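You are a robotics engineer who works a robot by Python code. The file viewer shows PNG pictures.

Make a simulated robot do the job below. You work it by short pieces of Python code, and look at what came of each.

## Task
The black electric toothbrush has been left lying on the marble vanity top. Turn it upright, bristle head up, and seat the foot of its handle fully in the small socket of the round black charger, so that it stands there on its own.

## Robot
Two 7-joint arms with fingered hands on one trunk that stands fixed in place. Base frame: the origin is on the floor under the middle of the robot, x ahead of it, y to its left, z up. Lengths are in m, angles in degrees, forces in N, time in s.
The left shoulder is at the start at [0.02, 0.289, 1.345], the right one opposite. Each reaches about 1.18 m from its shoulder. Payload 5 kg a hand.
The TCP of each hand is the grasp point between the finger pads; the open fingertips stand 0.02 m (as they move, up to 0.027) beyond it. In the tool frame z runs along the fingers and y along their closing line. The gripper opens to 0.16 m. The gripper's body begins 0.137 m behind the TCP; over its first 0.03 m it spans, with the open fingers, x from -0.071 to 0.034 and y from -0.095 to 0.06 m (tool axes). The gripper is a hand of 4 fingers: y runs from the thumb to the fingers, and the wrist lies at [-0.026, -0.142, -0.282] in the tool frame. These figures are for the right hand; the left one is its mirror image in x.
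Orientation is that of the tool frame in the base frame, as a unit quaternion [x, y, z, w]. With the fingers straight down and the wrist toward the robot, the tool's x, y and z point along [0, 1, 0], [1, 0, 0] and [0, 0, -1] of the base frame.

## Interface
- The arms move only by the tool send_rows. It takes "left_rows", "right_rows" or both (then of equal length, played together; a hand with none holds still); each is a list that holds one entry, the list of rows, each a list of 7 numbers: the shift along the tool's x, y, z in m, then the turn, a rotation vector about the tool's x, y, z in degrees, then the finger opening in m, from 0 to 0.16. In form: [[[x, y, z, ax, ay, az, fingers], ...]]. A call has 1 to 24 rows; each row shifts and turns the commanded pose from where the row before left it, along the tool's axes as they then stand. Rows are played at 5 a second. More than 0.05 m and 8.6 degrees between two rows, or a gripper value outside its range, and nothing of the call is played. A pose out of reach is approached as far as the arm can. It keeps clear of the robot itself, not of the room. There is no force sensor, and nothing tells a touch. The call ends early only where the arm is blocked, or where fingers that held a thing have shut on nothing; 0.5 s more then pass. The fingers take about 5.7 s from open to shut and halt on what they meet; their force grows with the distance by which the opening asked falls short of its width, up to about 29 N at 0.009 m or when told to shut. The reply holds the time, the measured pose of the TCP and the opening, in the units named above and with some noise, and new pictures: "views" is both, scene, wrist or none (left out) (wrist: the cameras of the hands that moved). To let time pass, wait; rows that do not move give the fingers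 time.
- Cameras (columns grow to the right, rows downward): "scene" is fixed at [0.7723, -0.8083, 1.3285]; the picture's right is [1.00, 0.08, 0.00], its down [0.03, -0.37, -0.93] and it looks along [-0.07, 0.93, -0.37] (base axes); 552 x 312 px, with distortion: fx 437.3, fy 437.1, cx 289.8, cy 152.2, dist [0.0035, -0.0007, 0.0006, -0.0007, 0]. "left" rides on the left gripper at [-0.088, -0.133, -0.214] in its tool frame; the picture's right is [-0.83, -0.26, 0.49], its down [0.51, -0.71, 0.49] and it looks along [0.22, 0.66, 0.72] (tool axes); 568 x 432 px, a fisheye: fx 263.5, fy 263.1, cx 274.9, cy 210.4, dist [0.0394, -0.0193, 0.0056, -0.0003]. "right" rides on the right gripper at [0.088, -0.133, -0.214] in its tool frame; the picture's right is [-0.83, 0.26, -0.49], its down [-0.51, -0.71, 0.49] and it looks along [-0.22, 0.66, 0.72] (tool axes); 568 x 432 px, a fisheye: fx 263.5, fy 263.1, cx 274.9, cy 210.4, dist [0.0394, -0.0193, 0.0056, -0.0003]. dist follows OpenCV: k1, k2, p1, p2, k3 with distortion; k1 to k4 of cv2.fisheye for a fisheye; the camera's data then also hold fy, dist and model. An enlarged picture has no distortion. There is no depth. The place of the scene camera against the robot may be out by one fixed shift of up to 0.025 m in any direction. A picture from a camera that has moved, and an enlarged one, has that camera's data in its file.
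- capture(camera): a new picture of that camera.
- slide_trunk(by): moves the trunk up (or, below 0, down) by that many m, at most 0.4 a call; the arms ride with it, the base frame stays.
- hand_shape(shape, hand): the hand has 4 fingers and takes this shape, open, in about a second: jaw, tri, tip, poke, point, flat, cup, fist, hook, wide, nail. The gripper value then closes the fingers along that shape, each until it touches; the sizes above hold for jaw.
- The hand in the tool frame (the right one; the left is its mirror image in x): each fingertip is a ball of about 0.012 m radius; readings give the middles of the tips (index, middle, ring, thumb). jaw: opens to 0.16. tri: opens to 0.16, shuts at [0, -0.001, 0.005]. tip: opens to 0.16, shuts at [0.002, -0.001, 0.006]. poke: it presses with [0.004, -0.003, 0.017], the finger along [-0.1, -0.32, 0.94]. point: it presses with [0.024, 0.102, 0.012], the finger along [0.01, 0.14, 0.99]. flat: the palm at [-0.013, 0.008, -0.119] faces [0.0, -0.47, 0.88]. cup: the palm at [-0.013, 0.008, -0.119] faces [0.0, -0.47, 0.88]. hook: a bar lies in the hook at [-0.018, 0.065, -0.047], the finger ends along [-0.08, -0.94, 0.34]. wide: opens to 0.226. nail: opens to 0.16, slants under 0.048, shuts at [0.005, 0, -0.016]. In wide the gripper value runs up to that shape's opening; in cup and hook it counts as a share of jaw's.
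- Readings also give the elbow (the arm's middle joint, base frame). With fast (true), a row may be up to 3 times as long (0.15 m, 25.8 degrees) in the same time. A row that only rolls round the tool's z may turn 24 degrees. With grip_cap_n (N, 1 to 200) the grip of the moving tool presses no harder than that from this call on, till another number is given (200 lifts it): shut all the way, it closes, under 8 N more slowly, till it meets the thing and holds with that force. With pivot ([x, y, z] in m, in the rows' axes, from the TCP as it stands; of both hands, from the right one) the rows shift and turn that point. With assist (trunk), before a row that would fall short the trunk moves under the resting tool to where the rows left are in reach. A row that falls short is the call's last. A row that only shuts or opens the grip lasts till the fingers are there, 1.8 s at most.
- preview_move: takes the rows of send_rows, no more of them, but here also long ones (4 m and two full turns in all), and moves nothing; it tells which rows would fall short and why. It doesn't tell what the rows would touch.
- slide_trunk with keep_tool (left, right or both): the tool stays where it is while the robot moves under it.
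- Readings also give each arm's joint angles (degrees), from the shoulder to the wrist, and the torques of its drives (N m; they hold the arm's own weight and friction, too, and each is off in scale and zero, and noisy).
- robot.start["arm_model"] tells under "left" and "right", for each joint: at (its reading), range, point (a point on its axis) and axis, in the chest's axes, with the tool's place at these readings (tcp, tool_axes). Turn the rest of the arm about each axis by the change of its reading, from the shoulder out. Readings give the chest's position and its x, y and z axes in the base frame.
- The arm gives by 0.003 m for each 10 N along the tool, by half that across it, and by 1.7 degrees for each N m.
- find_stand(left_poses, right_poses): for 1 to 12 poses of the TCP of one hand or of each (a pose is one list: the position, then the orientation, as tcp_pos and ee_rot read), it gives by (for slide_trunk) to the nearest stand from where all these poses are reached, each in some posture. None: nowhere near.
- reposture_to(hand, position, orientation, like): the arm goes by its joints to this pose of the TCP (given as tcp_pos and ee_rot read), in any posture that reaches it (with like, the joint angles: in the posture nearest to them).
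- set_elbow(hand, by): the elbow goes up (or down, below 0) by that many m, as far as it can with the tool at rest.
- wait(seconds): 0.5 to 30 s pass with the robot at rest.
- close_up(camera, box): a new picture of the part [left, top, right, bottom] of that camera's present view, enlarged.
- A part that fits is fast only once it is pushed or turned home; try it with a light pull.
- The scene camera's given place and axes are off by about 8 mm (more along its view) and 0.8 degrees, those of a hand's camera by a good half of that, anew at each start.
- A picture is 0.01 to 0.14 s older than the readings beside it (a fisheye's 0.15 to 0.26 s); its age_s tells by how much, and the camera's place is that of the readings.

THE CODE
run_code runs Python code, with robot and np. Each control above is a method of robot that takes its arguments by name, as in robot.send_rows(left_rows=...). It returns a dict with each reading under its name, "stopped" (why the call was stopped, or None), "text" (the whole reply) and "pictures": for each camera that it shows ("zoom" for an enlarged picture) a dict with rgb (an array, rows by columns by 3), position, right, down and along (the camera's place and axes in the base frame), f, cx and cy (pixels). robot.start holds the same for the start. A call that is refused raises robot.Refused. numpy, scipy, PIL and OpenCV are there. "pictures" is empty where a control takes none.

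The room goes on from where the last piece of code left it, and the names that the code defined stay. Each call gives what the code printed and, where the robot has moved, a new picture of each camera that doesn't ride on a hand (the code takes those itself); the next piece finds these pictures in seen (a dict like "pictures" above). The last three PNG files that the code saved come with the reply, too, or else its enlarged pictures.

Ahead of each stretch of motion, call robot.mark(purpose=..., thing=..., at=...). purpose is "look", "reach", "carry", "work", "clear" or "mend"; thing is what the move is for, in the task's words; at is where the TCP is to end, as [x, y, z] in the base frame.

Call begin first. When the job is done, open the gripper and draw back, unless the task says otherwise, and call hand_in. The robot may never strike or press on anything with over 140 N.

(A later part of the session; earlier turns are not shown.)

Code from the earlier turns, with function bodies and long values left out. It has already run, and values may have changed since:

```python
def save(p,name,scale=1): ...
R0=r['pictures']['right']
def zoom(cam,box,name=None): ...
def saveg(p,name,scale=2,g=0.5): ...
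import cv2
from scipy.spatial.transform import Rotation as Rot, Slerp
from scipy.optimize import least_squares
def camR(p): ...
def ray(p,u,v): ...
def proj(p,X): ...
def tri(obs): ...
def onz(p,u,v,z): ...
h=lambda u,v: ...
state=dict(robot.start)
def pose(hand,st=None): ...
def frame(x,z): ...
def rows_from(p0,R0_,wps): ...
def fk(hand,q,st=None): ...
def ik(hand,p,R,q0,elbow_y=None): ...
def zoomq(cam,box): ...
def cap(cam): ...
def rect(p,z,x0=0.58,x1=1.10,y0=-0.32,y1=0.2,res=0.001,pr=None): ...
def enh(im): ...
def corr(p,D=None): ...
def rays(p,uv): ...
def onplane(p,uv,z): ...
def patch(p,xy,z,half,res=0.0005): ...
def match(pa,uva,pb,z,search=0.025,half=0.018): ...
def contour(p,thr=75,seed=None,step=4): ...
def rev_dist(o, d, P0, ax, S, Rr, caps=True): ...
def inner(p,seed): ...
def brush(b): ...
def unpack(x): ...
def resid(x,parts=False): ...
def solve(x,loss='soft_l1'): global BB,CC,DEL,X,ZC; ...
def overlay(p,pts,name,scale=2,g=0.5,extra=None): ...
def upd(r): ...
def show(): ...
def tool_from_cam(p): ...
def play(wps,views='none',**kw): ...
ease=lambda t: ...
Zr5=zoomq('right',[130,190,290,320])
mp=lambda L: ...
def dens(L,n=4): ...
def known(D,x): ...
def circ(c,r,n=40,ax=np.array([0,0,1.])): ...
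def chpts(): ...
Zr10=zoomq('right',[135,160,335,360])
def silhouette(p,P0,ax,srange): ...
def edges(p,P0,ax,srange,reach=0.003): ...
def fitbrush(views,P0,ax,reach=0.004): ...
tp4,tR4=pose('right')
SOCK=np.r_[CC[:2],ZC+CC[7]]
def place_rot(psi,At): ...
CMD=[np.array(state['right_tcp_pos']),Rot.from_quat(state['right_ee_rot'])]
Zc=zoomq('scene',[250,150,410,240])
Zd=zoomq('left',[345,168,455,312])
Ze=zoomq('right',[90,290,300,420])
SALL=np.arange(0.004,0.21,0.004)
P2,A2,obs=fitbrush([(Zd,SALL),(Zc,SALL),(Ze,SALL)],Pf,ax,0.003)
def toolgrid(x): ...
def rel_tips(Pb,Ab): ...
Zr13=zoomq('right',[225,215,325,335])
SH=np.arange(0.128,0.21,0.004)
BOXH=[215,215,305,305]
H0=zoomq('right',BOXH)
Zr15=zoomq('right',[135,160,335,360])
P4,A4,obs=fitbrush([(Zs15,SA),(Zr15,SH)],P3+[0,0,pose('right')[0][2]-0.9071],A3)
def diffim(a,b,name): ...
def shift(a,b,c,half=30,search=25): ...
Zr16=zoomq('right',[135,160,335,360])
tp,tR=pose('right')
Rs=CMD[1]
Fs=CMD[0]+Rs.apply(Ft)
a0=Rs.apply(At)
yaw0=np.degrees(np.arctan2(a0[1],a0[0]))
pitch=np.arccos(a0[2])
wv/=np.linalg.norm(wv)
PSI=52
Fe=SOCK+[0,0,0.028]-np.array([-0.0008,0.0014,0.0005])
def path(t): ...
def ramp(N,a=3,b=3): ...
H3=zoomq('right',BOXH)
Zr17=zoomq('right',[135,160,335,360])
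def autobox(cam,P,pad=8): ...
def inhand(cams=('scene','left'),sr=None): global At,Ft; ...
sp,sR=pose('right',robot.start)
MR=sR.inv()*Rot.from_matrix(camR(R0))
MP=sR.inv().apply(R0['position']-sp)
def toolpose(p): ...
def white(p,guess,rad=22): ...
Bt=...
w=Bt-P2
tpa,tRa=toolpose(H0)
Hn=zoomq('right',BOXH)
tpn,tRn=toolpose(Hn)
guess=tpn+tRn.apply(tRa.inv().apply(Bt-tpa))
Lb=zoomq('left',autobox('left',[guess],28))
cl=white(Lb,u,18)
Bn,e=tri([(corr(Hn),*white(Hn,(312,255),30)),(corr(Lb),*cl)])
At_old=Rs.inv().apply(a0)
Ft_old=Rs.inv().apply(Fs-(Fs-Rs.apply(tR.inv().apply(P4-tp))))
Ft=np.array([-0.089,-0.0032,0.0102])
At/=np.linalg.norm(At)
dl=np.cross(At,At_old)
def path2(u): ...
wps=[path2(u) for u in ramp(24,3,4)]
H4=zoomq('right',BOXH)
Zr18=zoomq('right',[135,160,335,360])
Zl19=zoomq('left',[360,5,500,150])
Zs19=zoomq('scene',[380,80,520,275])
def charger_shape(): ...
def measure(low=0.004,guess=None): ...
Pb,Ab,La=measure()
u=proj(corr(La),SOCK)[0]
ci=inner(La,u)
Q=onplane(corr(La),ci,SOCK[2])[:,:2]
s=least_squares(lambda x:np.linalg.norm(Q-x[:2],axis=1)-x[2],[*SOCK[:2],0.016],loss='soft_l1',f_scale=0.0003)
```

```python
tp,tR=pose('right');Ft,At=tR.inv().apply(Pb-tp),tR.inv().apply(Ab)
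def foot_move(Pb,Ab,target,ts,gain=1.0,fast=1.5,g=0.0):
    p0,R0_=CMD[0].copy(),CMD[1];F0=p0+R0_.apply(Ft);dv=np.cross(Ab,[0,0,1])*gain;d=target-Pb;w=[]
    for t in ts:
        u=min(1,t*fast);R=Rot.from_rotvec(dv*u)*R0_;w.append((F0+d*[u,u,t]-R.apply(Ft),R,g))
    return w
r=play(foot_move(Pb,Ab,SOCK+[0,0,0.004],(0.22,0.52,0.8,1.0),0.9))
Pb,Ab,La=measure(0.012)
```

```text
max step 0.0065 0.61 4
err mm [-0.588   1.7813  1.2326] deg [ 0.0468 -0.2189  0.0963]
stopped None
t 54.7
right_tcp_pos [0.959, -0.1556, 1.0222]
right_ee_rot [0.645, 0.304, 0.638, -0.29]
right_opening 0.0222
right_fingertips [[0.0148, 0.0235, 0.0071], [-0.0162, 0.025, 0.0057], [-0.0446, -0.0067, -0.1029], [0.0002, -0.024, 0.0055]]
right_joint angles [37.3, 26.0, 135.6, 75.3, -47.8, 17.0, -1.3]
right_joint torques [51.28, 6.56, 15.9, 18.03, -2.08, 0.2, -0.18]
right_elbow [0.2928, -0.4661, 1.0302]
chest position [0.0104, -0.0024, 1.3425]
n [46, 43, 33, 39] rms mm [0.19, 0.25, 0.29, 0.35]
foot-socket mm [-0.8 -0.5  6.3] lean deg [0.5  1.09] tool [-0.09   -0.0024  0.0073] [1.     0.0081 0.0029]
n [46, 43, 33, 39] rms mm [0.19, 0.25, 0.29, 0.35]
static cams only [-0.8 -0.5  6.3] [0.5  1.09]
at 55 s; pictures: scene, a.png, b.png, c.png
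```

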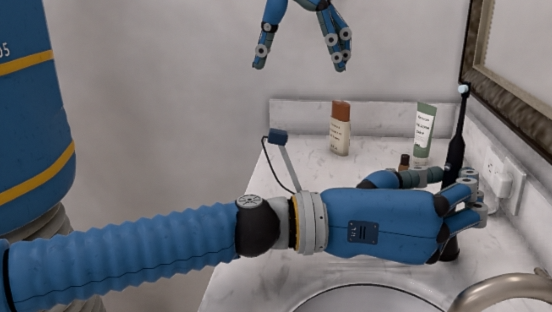

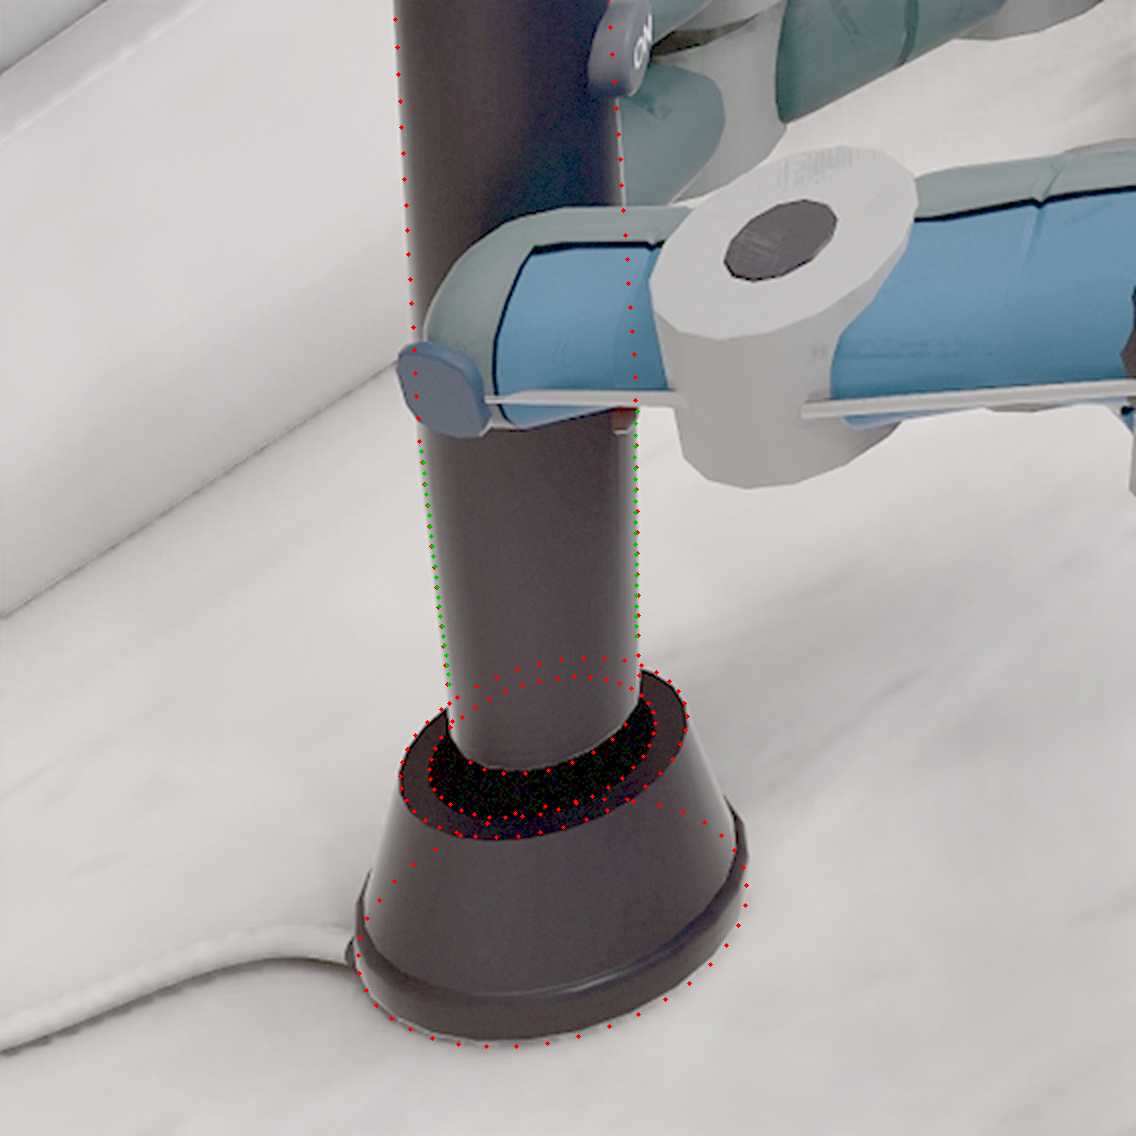

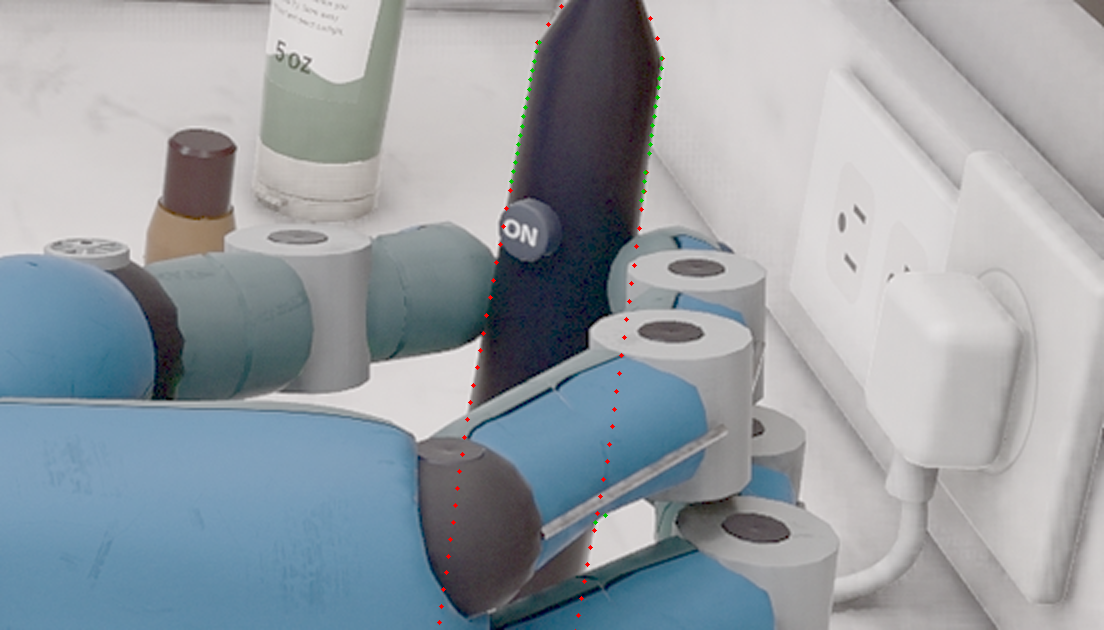

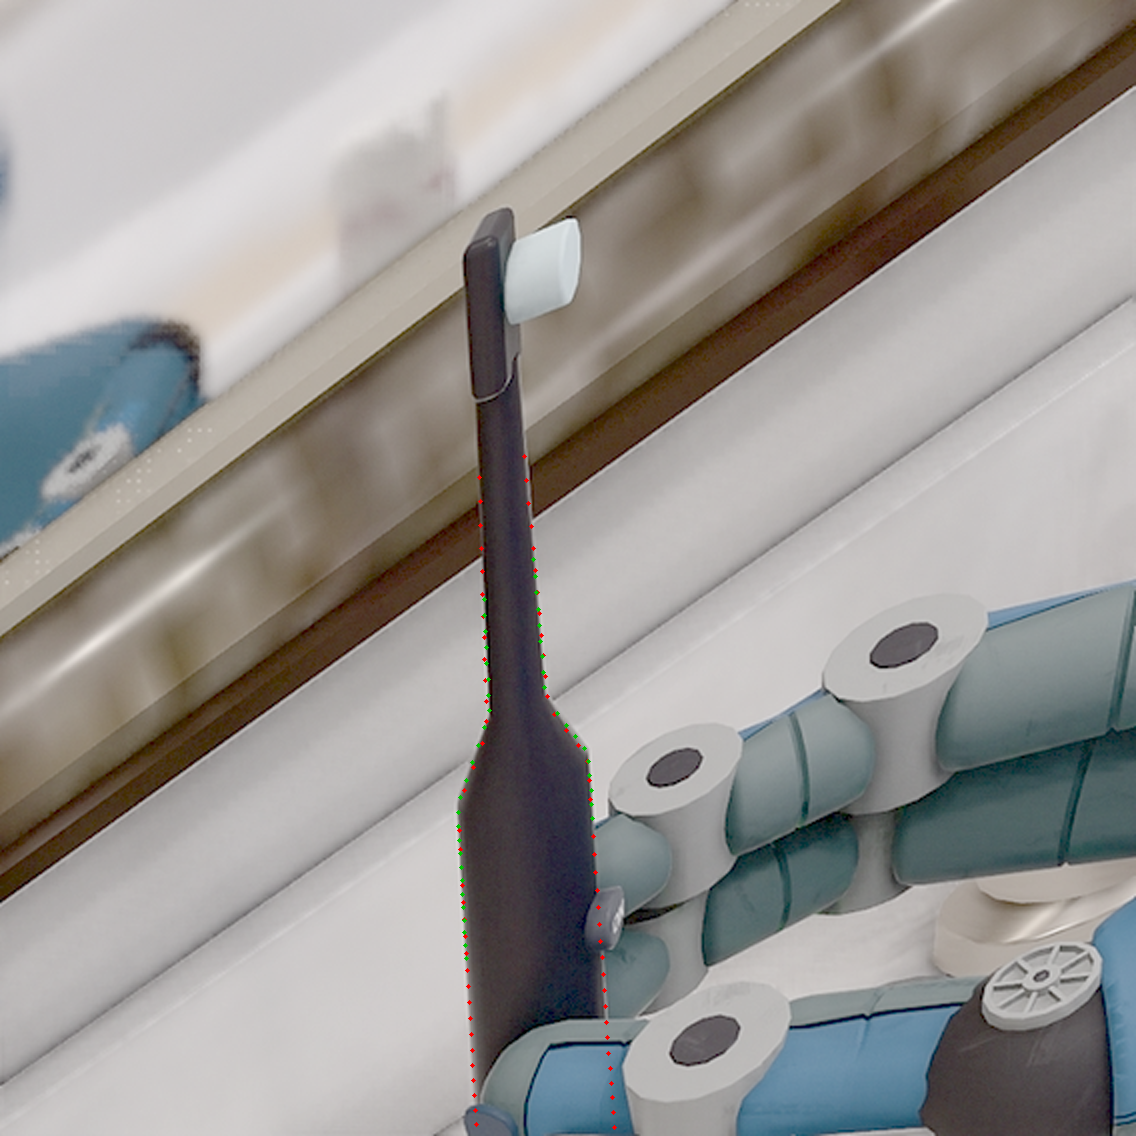

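```python
tp,tR=pose('right');Ft,At=tR.inv().apply(Pb-tp),tR.inv().apply(Ab)
H5=zoomq('right',BOXH)
r=play(foot_move(Pb,Ab,SOCK+[-0.0002,0,-0.020],(0.14,0.34,0.55,0.74,0.89,1.0),0.7,2.5))
H6=zoomq('right',BOXH);print('button mm',shift(H4,H5,(312,255)),shift(H5,H6,(312,255)))
Pb,Ab,La=measure(0.034)
```

```text
max step 0.0055 0.42 6
err mm [-0.1779 -0.3023 -0.1392] deg [-0.203   0.3688  0.1678]
stopped None
t 57.1
right_tcp_pos [0.9595, -0.1584, 0.9944]
right_ee_rot [0.645, 0.301, 0.638, -0.294]
right_opening 0.0222
right_fingertips [[0.0148, 0.0235, 0.0071], [-0.0162, 0.025, 0.0057], [-0.0446, -0.0067, -0.1029], [0.0002, -0.024, 0.0055]]
right_joint angles [38.1, 26.2, 131.9, 71.7, -59.8, 17.6, 13.4]
right_joint torques [51.69, 6.34, 16.03, 17.4, -2.05, 1.56, -0.12]
right_elbow [0.2932, -0.462, 1.032]
chest position [0.0111, -0.0021, 1.344]
button mm (array([-0.37, -0.16]), 0.99) (array([0.01, 0.  ]), 0.99)
n [22, 55, 32, 41] rms mm [0.1, 0.19, 0.02, 0.22]
foot-socket mm [ -0.4  -0.6 -22.8] lean deg [0.8  0.56] tool [-0.0914 -0.0034  0.009 ] [1.     0.0092 0.0033]
n [22, 55, 32, 41] rms mm [0.1, 0.19, 0.02, 0.22]
static cams only [ -0.4  -0.6 -22.8] [0.8  0.56]
at 57 s; pictures: scene, a.png, b.png, c.png
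```

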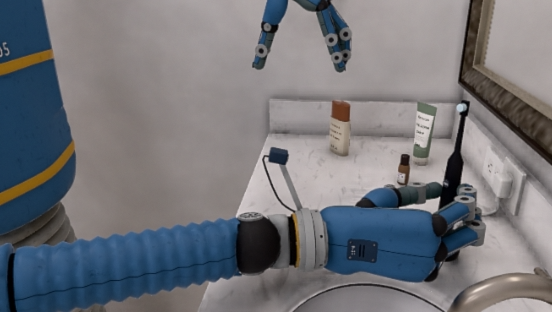

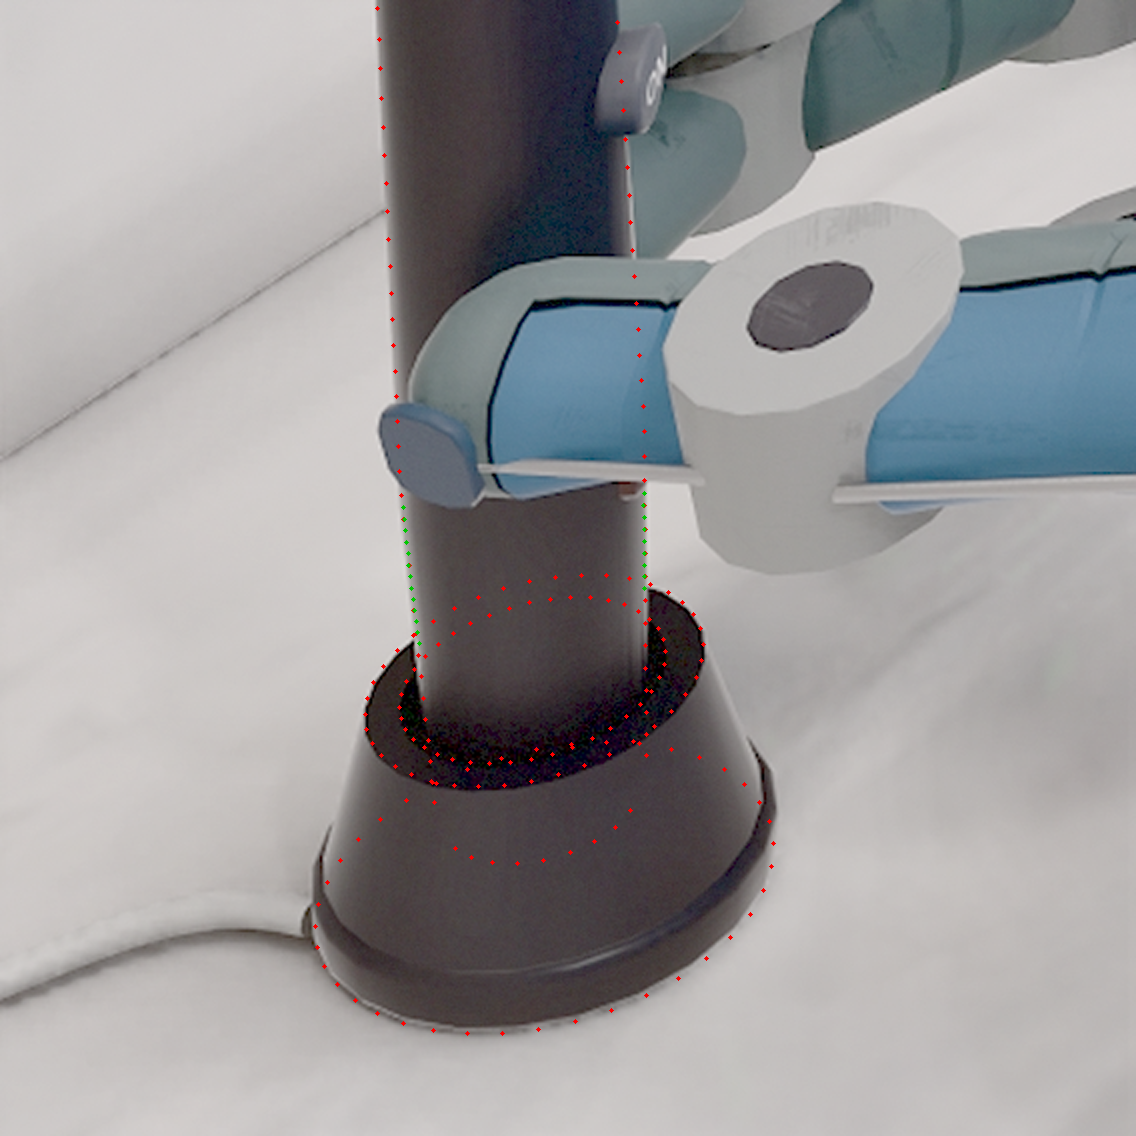

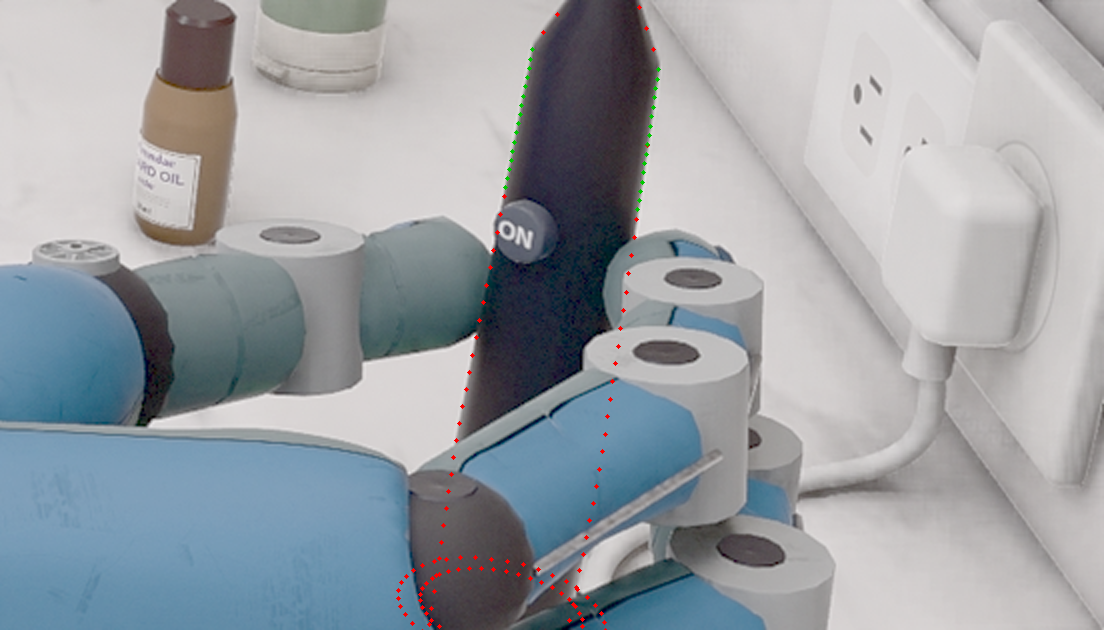

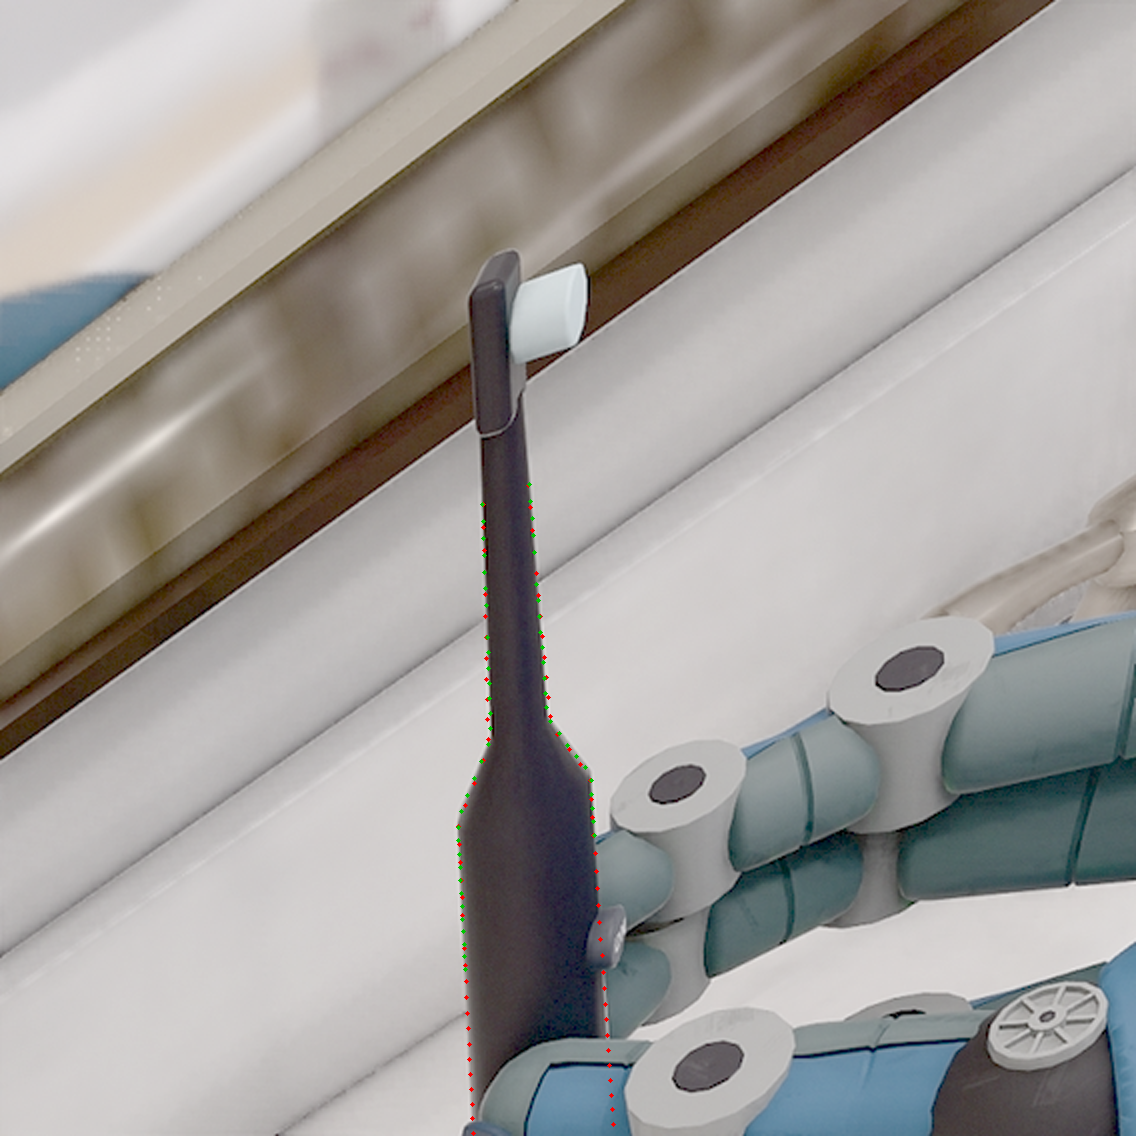

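```python
robot.mark(purpose='work',thing='toothbrush foot in the charger socket',at=[0.9595,-0.158,0.984])
r=play(foot_move(Pb,Ab,Pb+[0.0002,0.0003,-0.010],(0.28,0.56,0.8,1.0),0.5,2))
H7=zoomq('right',BOXH);print('button mm',shift(H6,H7,(312,255)),'thumb',shift(H6,H7,(340,480)))
Pb,Ab,La=measure(0.042)
diffim(H6,H7,'c.png')
```

```text
max step 0.0028 0.27 4
err mm [0.4522 1.5371 2.7162] deg [0.2188 0.0225 0.1727]
stopped None
t 58.5
right_tcp_pos [0.9597, -0.1567, 0.9872]
right_ee_rot [0.639, 0.299, 0.644, -0.296]
right_opening 0.0222
right_fingertips [[0.0148, 0.0235, 0.0071], [-0.0162, 0.025, 0.0057], [-0.0446, -0.0067, -0.1029], [0.0013, -0.024, 0.0052]]
right_joint angles [40.4, 27.2, 126.3, 69.9, -66.8, 20.5, 25.0]
right_joint torques [46.97, 7.35, 14.13, 13.06, -1.89, 1.95, -0.41]
right_elbow [0.3032, -0.4696, 1.0453]
chest position [0.0106, -0.0012, 1.3439]
button mm (array([-0.65, -0.38]), 0.99) thumb (array([-0.31, -0.27]), 1.0)
n [15, 56, 32, 41] rms mm [0.54, 0.2, 0.02, 0.21]
foot-socket mm [ -0.2   0.2 -28.5] lean deg [ 0.49 -0.02] tool [-0.09   -0.0029  0.0067] [0.9999 0.0136 0.0099]
n [15, 56, 32, 41] rms mm [0.54, 0.2, 0.02, 0.21]
static cams only [ -0.2   0.2 -28.5] [ 0.49 -0.02]
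at 58 s; pictures: scene, a.png, b.png, c.png
```

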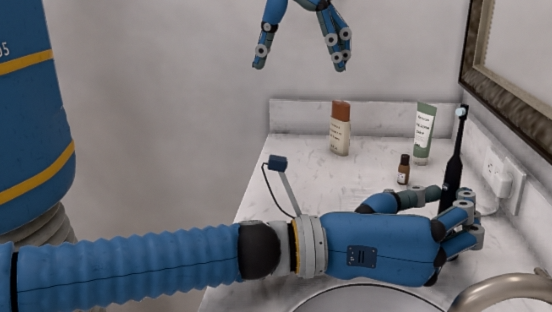

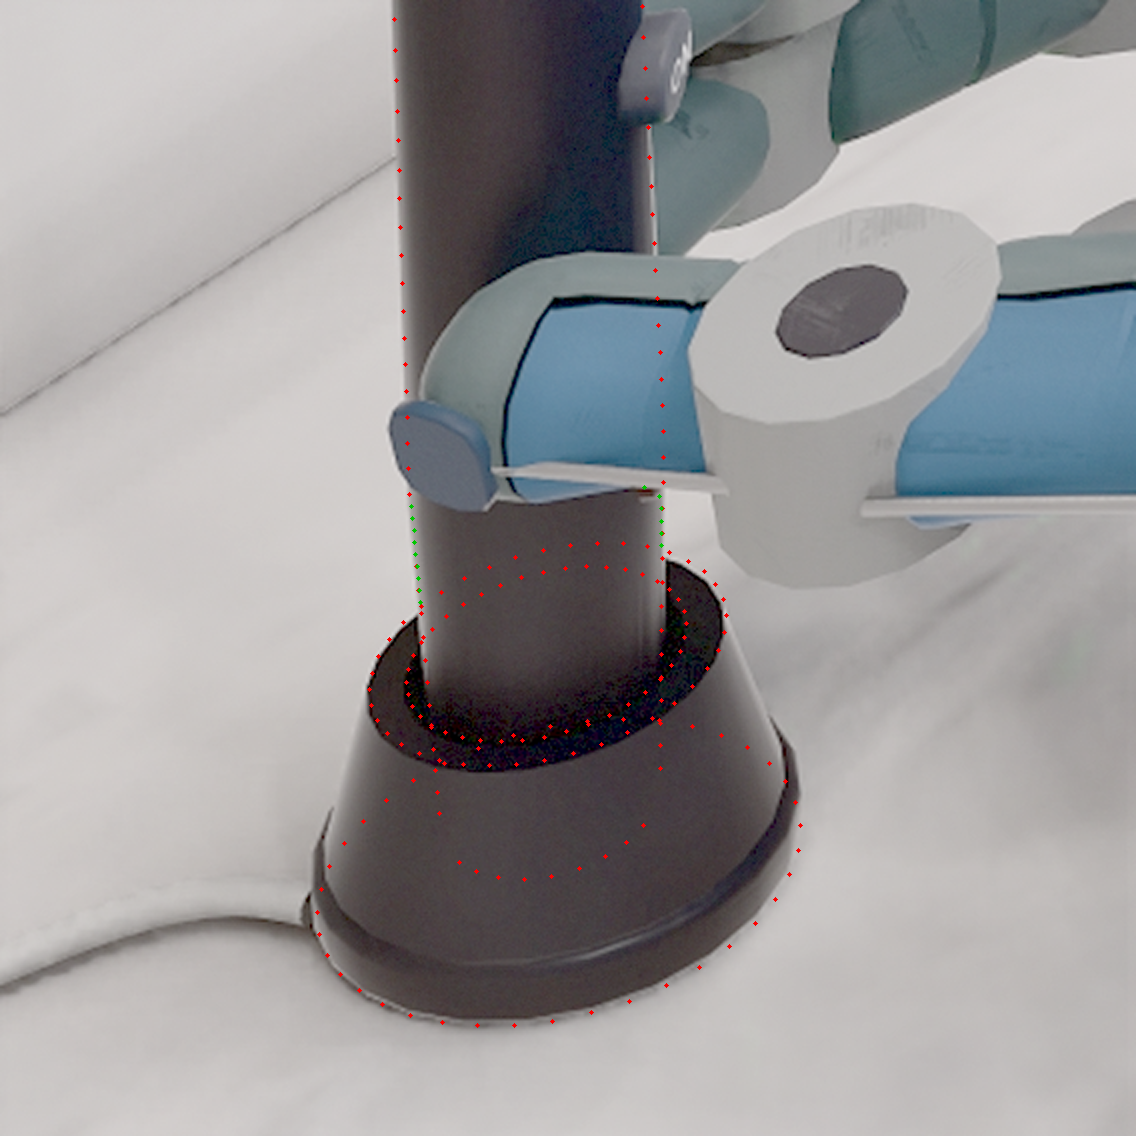

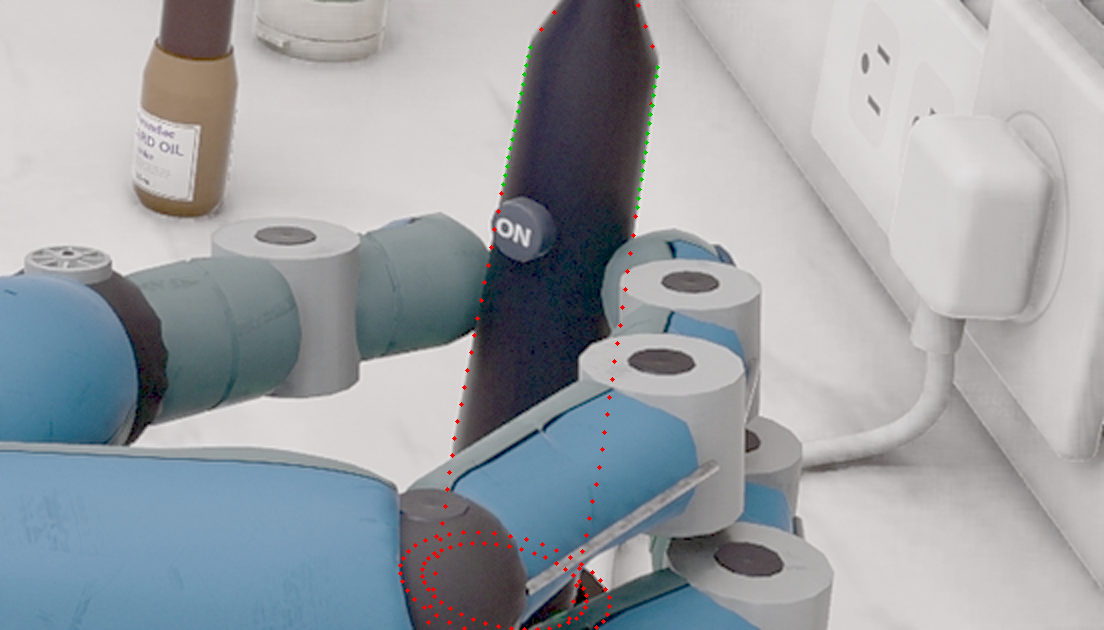

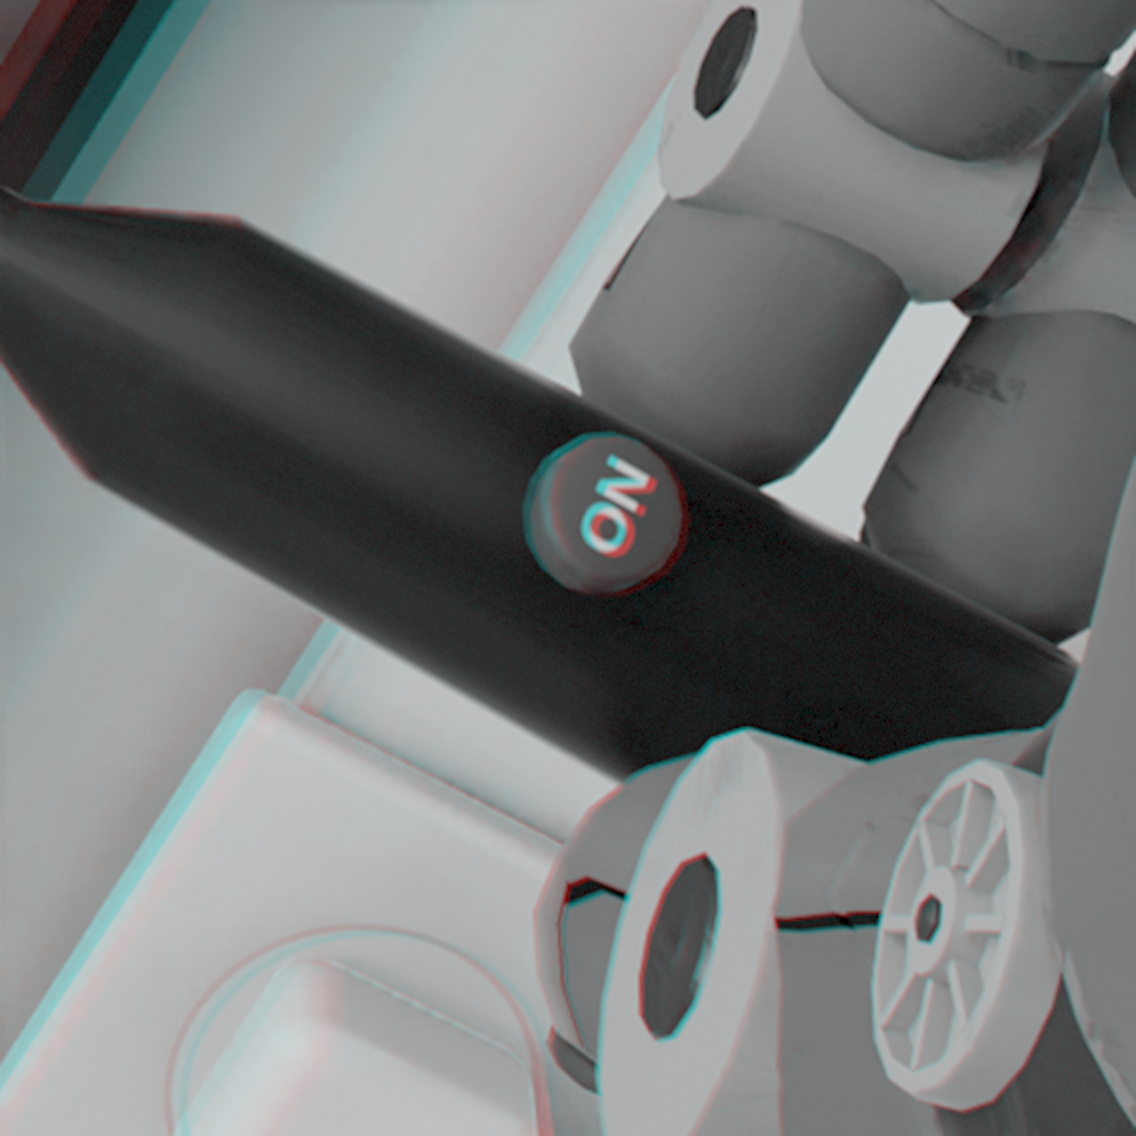

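```python
BOXS=[425,140,490,200]
Q0=zoomq('scene',BOXS)
p=CMD[0].copy()
r=play([(p+[0,0,-0.0015],CMD[1],0.0),(p+[0,0,-0.003],CMD[1],0.0)])
Q1=zoomq('scene',BOXS);H8=zoomq('right',BOXH);print('button in hand mm',shift(H7,H8,(305,252)),'thumb',shift(H7,H8,(340,480)))
ub=proj(corr(Q0),Pb+Ab*0.155)[0].astype(int);print(ub,'shoulder in scene (x3 for mm)',shift(Q0,Q1,ub,40,15))
Pb,Ab,La=measure(0.042)
diffim(Q0,Q1,'b.png');diffim(H7,H8,'c.png')
```

```text
max step 0.0015 0.0 2
err mm [0.0522 0.0371 5.6162] deg [0.2926 0.0562 0.0995]
stopped None
t 59.5
right_tcp_pos [0.9593, -0.1582, 0.9871]
right_ee_rot [0.639, 0.298, 0.644, -0.296]
right_opening 0.022
right_fingertips [[0.0148, 0.0235, 0.0071], [-0.0154, 0.0245, 0.0072], [-0.0446, -0.0067, -0.1029], [0.0013, -0.024, 0.0052]]
right_joint angles [42.2, 28.2, 122.6, 69.6, -67.0, 22.4, 28.1]
right_joint torques [44.19, 7.03, 13.53, 10.36, -1.91, 1.68, -0.64]
right_elbow [0.3098, -0.4747, 1.0543]
chest position [0.0101, -0.0012, 1.3434]
button in hand mm (array([-0.47, -0.28]), 1.0) thumb (array([-0.29, -0.02]), 1.0)
[264 109] shoulder in scene (x3 for mm) (array([-0.2 ,  0.12]), 1.0)
n [14, 55, 33, 42] rms mm [0.18, 0.19, 0.02, 0.22]
foot-socket mm [ -0.1  -0.2 -28.4] lean deg [ 0.19 -0.24] tool [-0.0898 -0.0032  0.0078] [0.9999 0.0107 0.0041]
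n [14, 55, 33, 42] rms mm [0.18, 0.19, 0.02, 0.22]
static cams only [ -0.1  -0.2 -28.4] [ 0.19 -0.24]
at 59 s; pictures: scene, a.png, b.png, c.png
```

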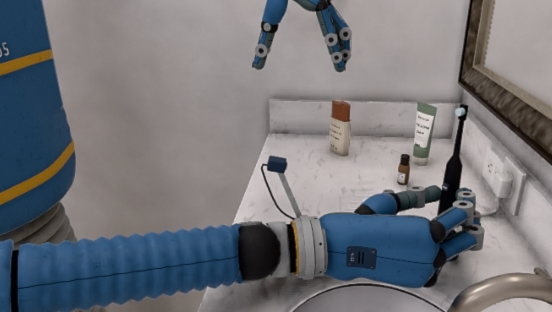

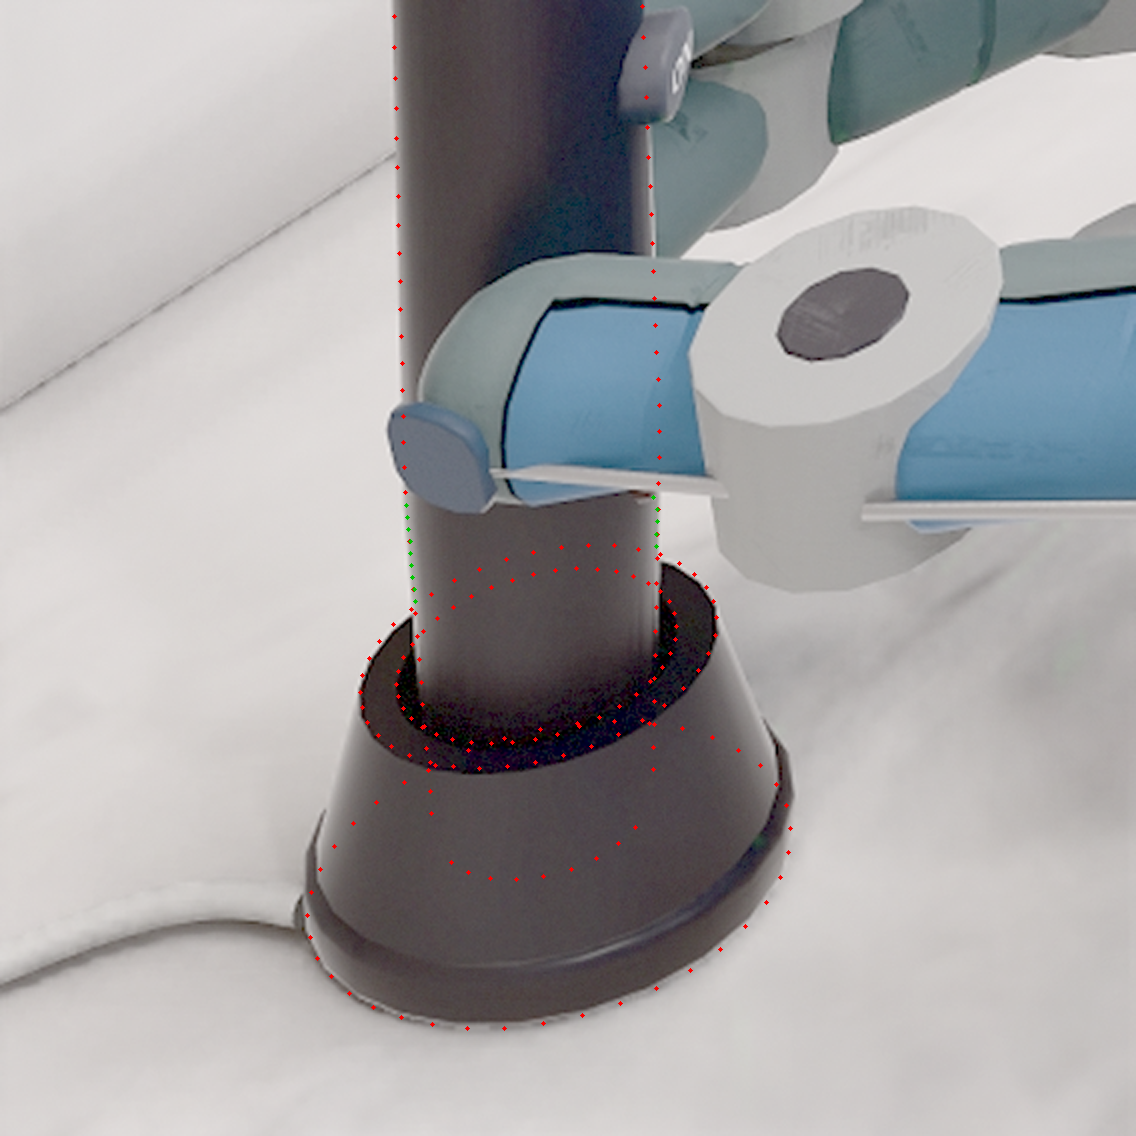

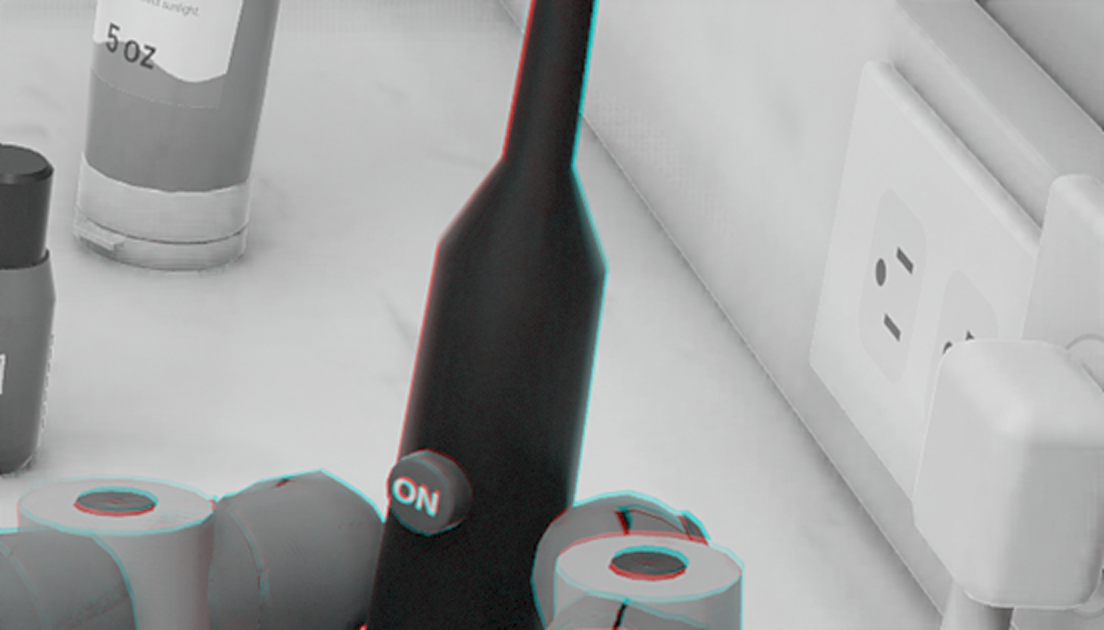

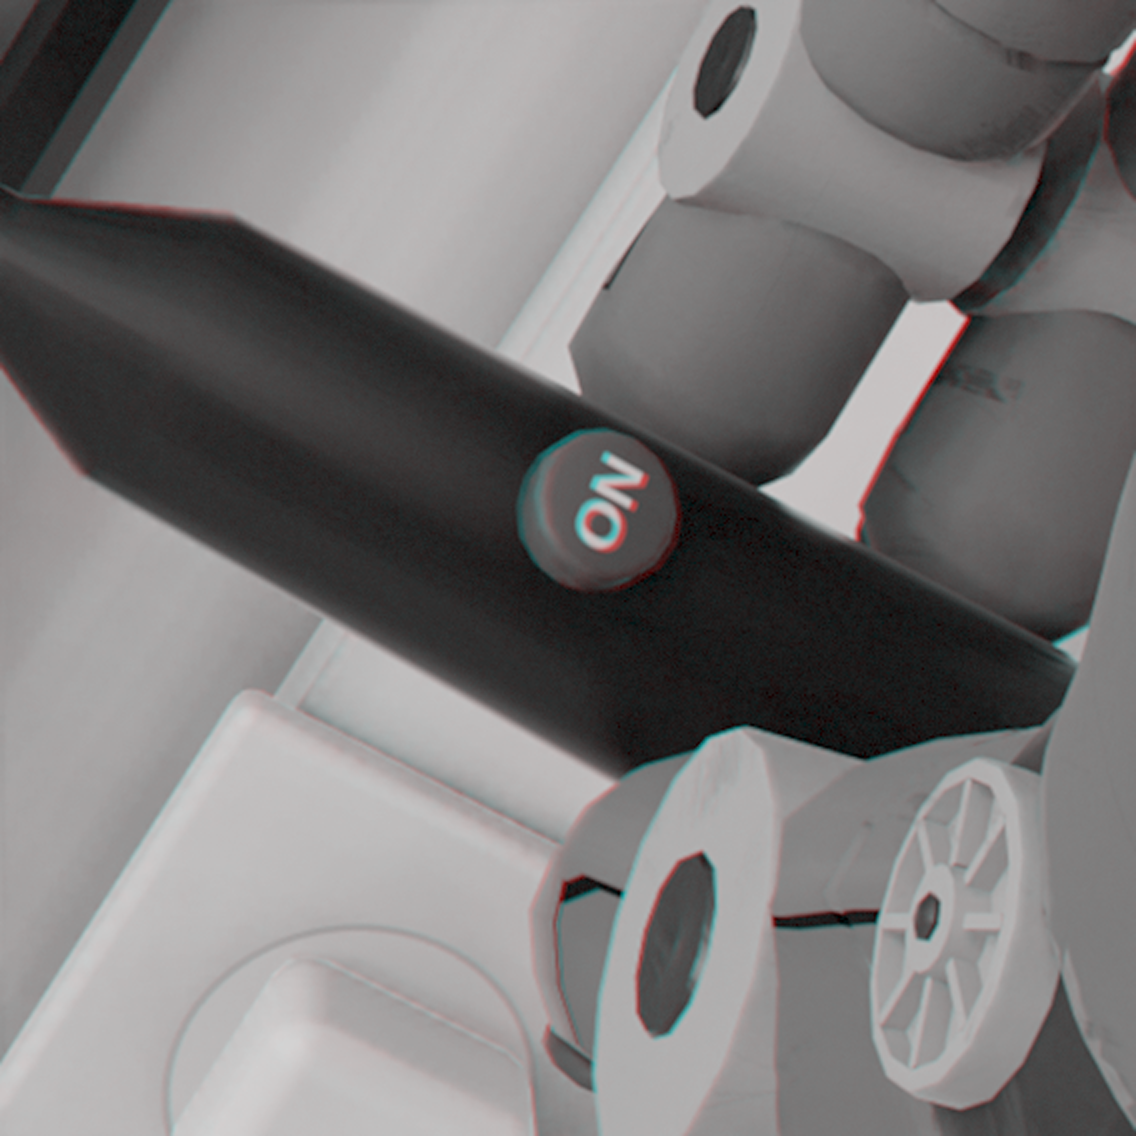

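```python
p=CMD[0].copy();R=CMD[1]
END=p+[0,0,0.0045]+R.apply([0,0,-0.14])+[0,0,0.09]
robot.mark(purpose='clear',thing='black electric toothbrush',at=[float(v) for v in END])
r=play([(p+[0,0,0.0025],R,0.0),(p+[0,0,0.0045],R,0.0),(p+[0,0,0.0045],R,0.062)])
Q2=zoomq('scene',BOXS)
Pb,Ab,La=measure(0.042,(Pb,Ab))
diffim(Q1,Q2,'b.png');saveg(zoomq('right',[135,160,335,360]),'c.png')
```

```text
max step 0.0025 0.0 3
err mm [-0.3478  0.8371  0.9162] deg [0.1166 0.2431 0.2059]
stopped None
t 61.4
right_tcp_pos [0.9589, -0.1574, 0.9869]
right_ee_rot [0.64, 0.299, 0.642, -0.296]
right_opening 0.0601
right_fingertips [[0.0152, 0.0431, 0.0075], [-0.0151, 0.0441, 0.0071], [-0.0452, -0.0106, -0.0868], [-0.0001, -0.0456, 0.0051]]
right_joint angles [42.3, 28.6, 122.2, 70.2, -65.3, 22.5, 26.8]
right_joint torques [50.77, 7.06, 17.24, 14.09, -2.32, 2.82, -0.23]
right_elbow [0.3073, -0.4775, 1.0566]
chest position [0.0112, -0.0018, 1.3446]
n [3, 52, 35, 42] rms mm [1.68, 0.2, 0.03, 0.23]
foot-socket mm [  0.1   0.1 -28.4] lean deg [-0.13  0.13] tool [-0.0896 -0.0024  0.0082] [1.     0.0018 0.001 ]
n [3, 52, 35, 42] rms mm [1.66, 0.2, 0.03, 0.23]
static cams only [  0.1   0.1 -28.4] [-0.13  0.13]
at 61 s; pictures: scene, a.png, b.png, c.png
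```

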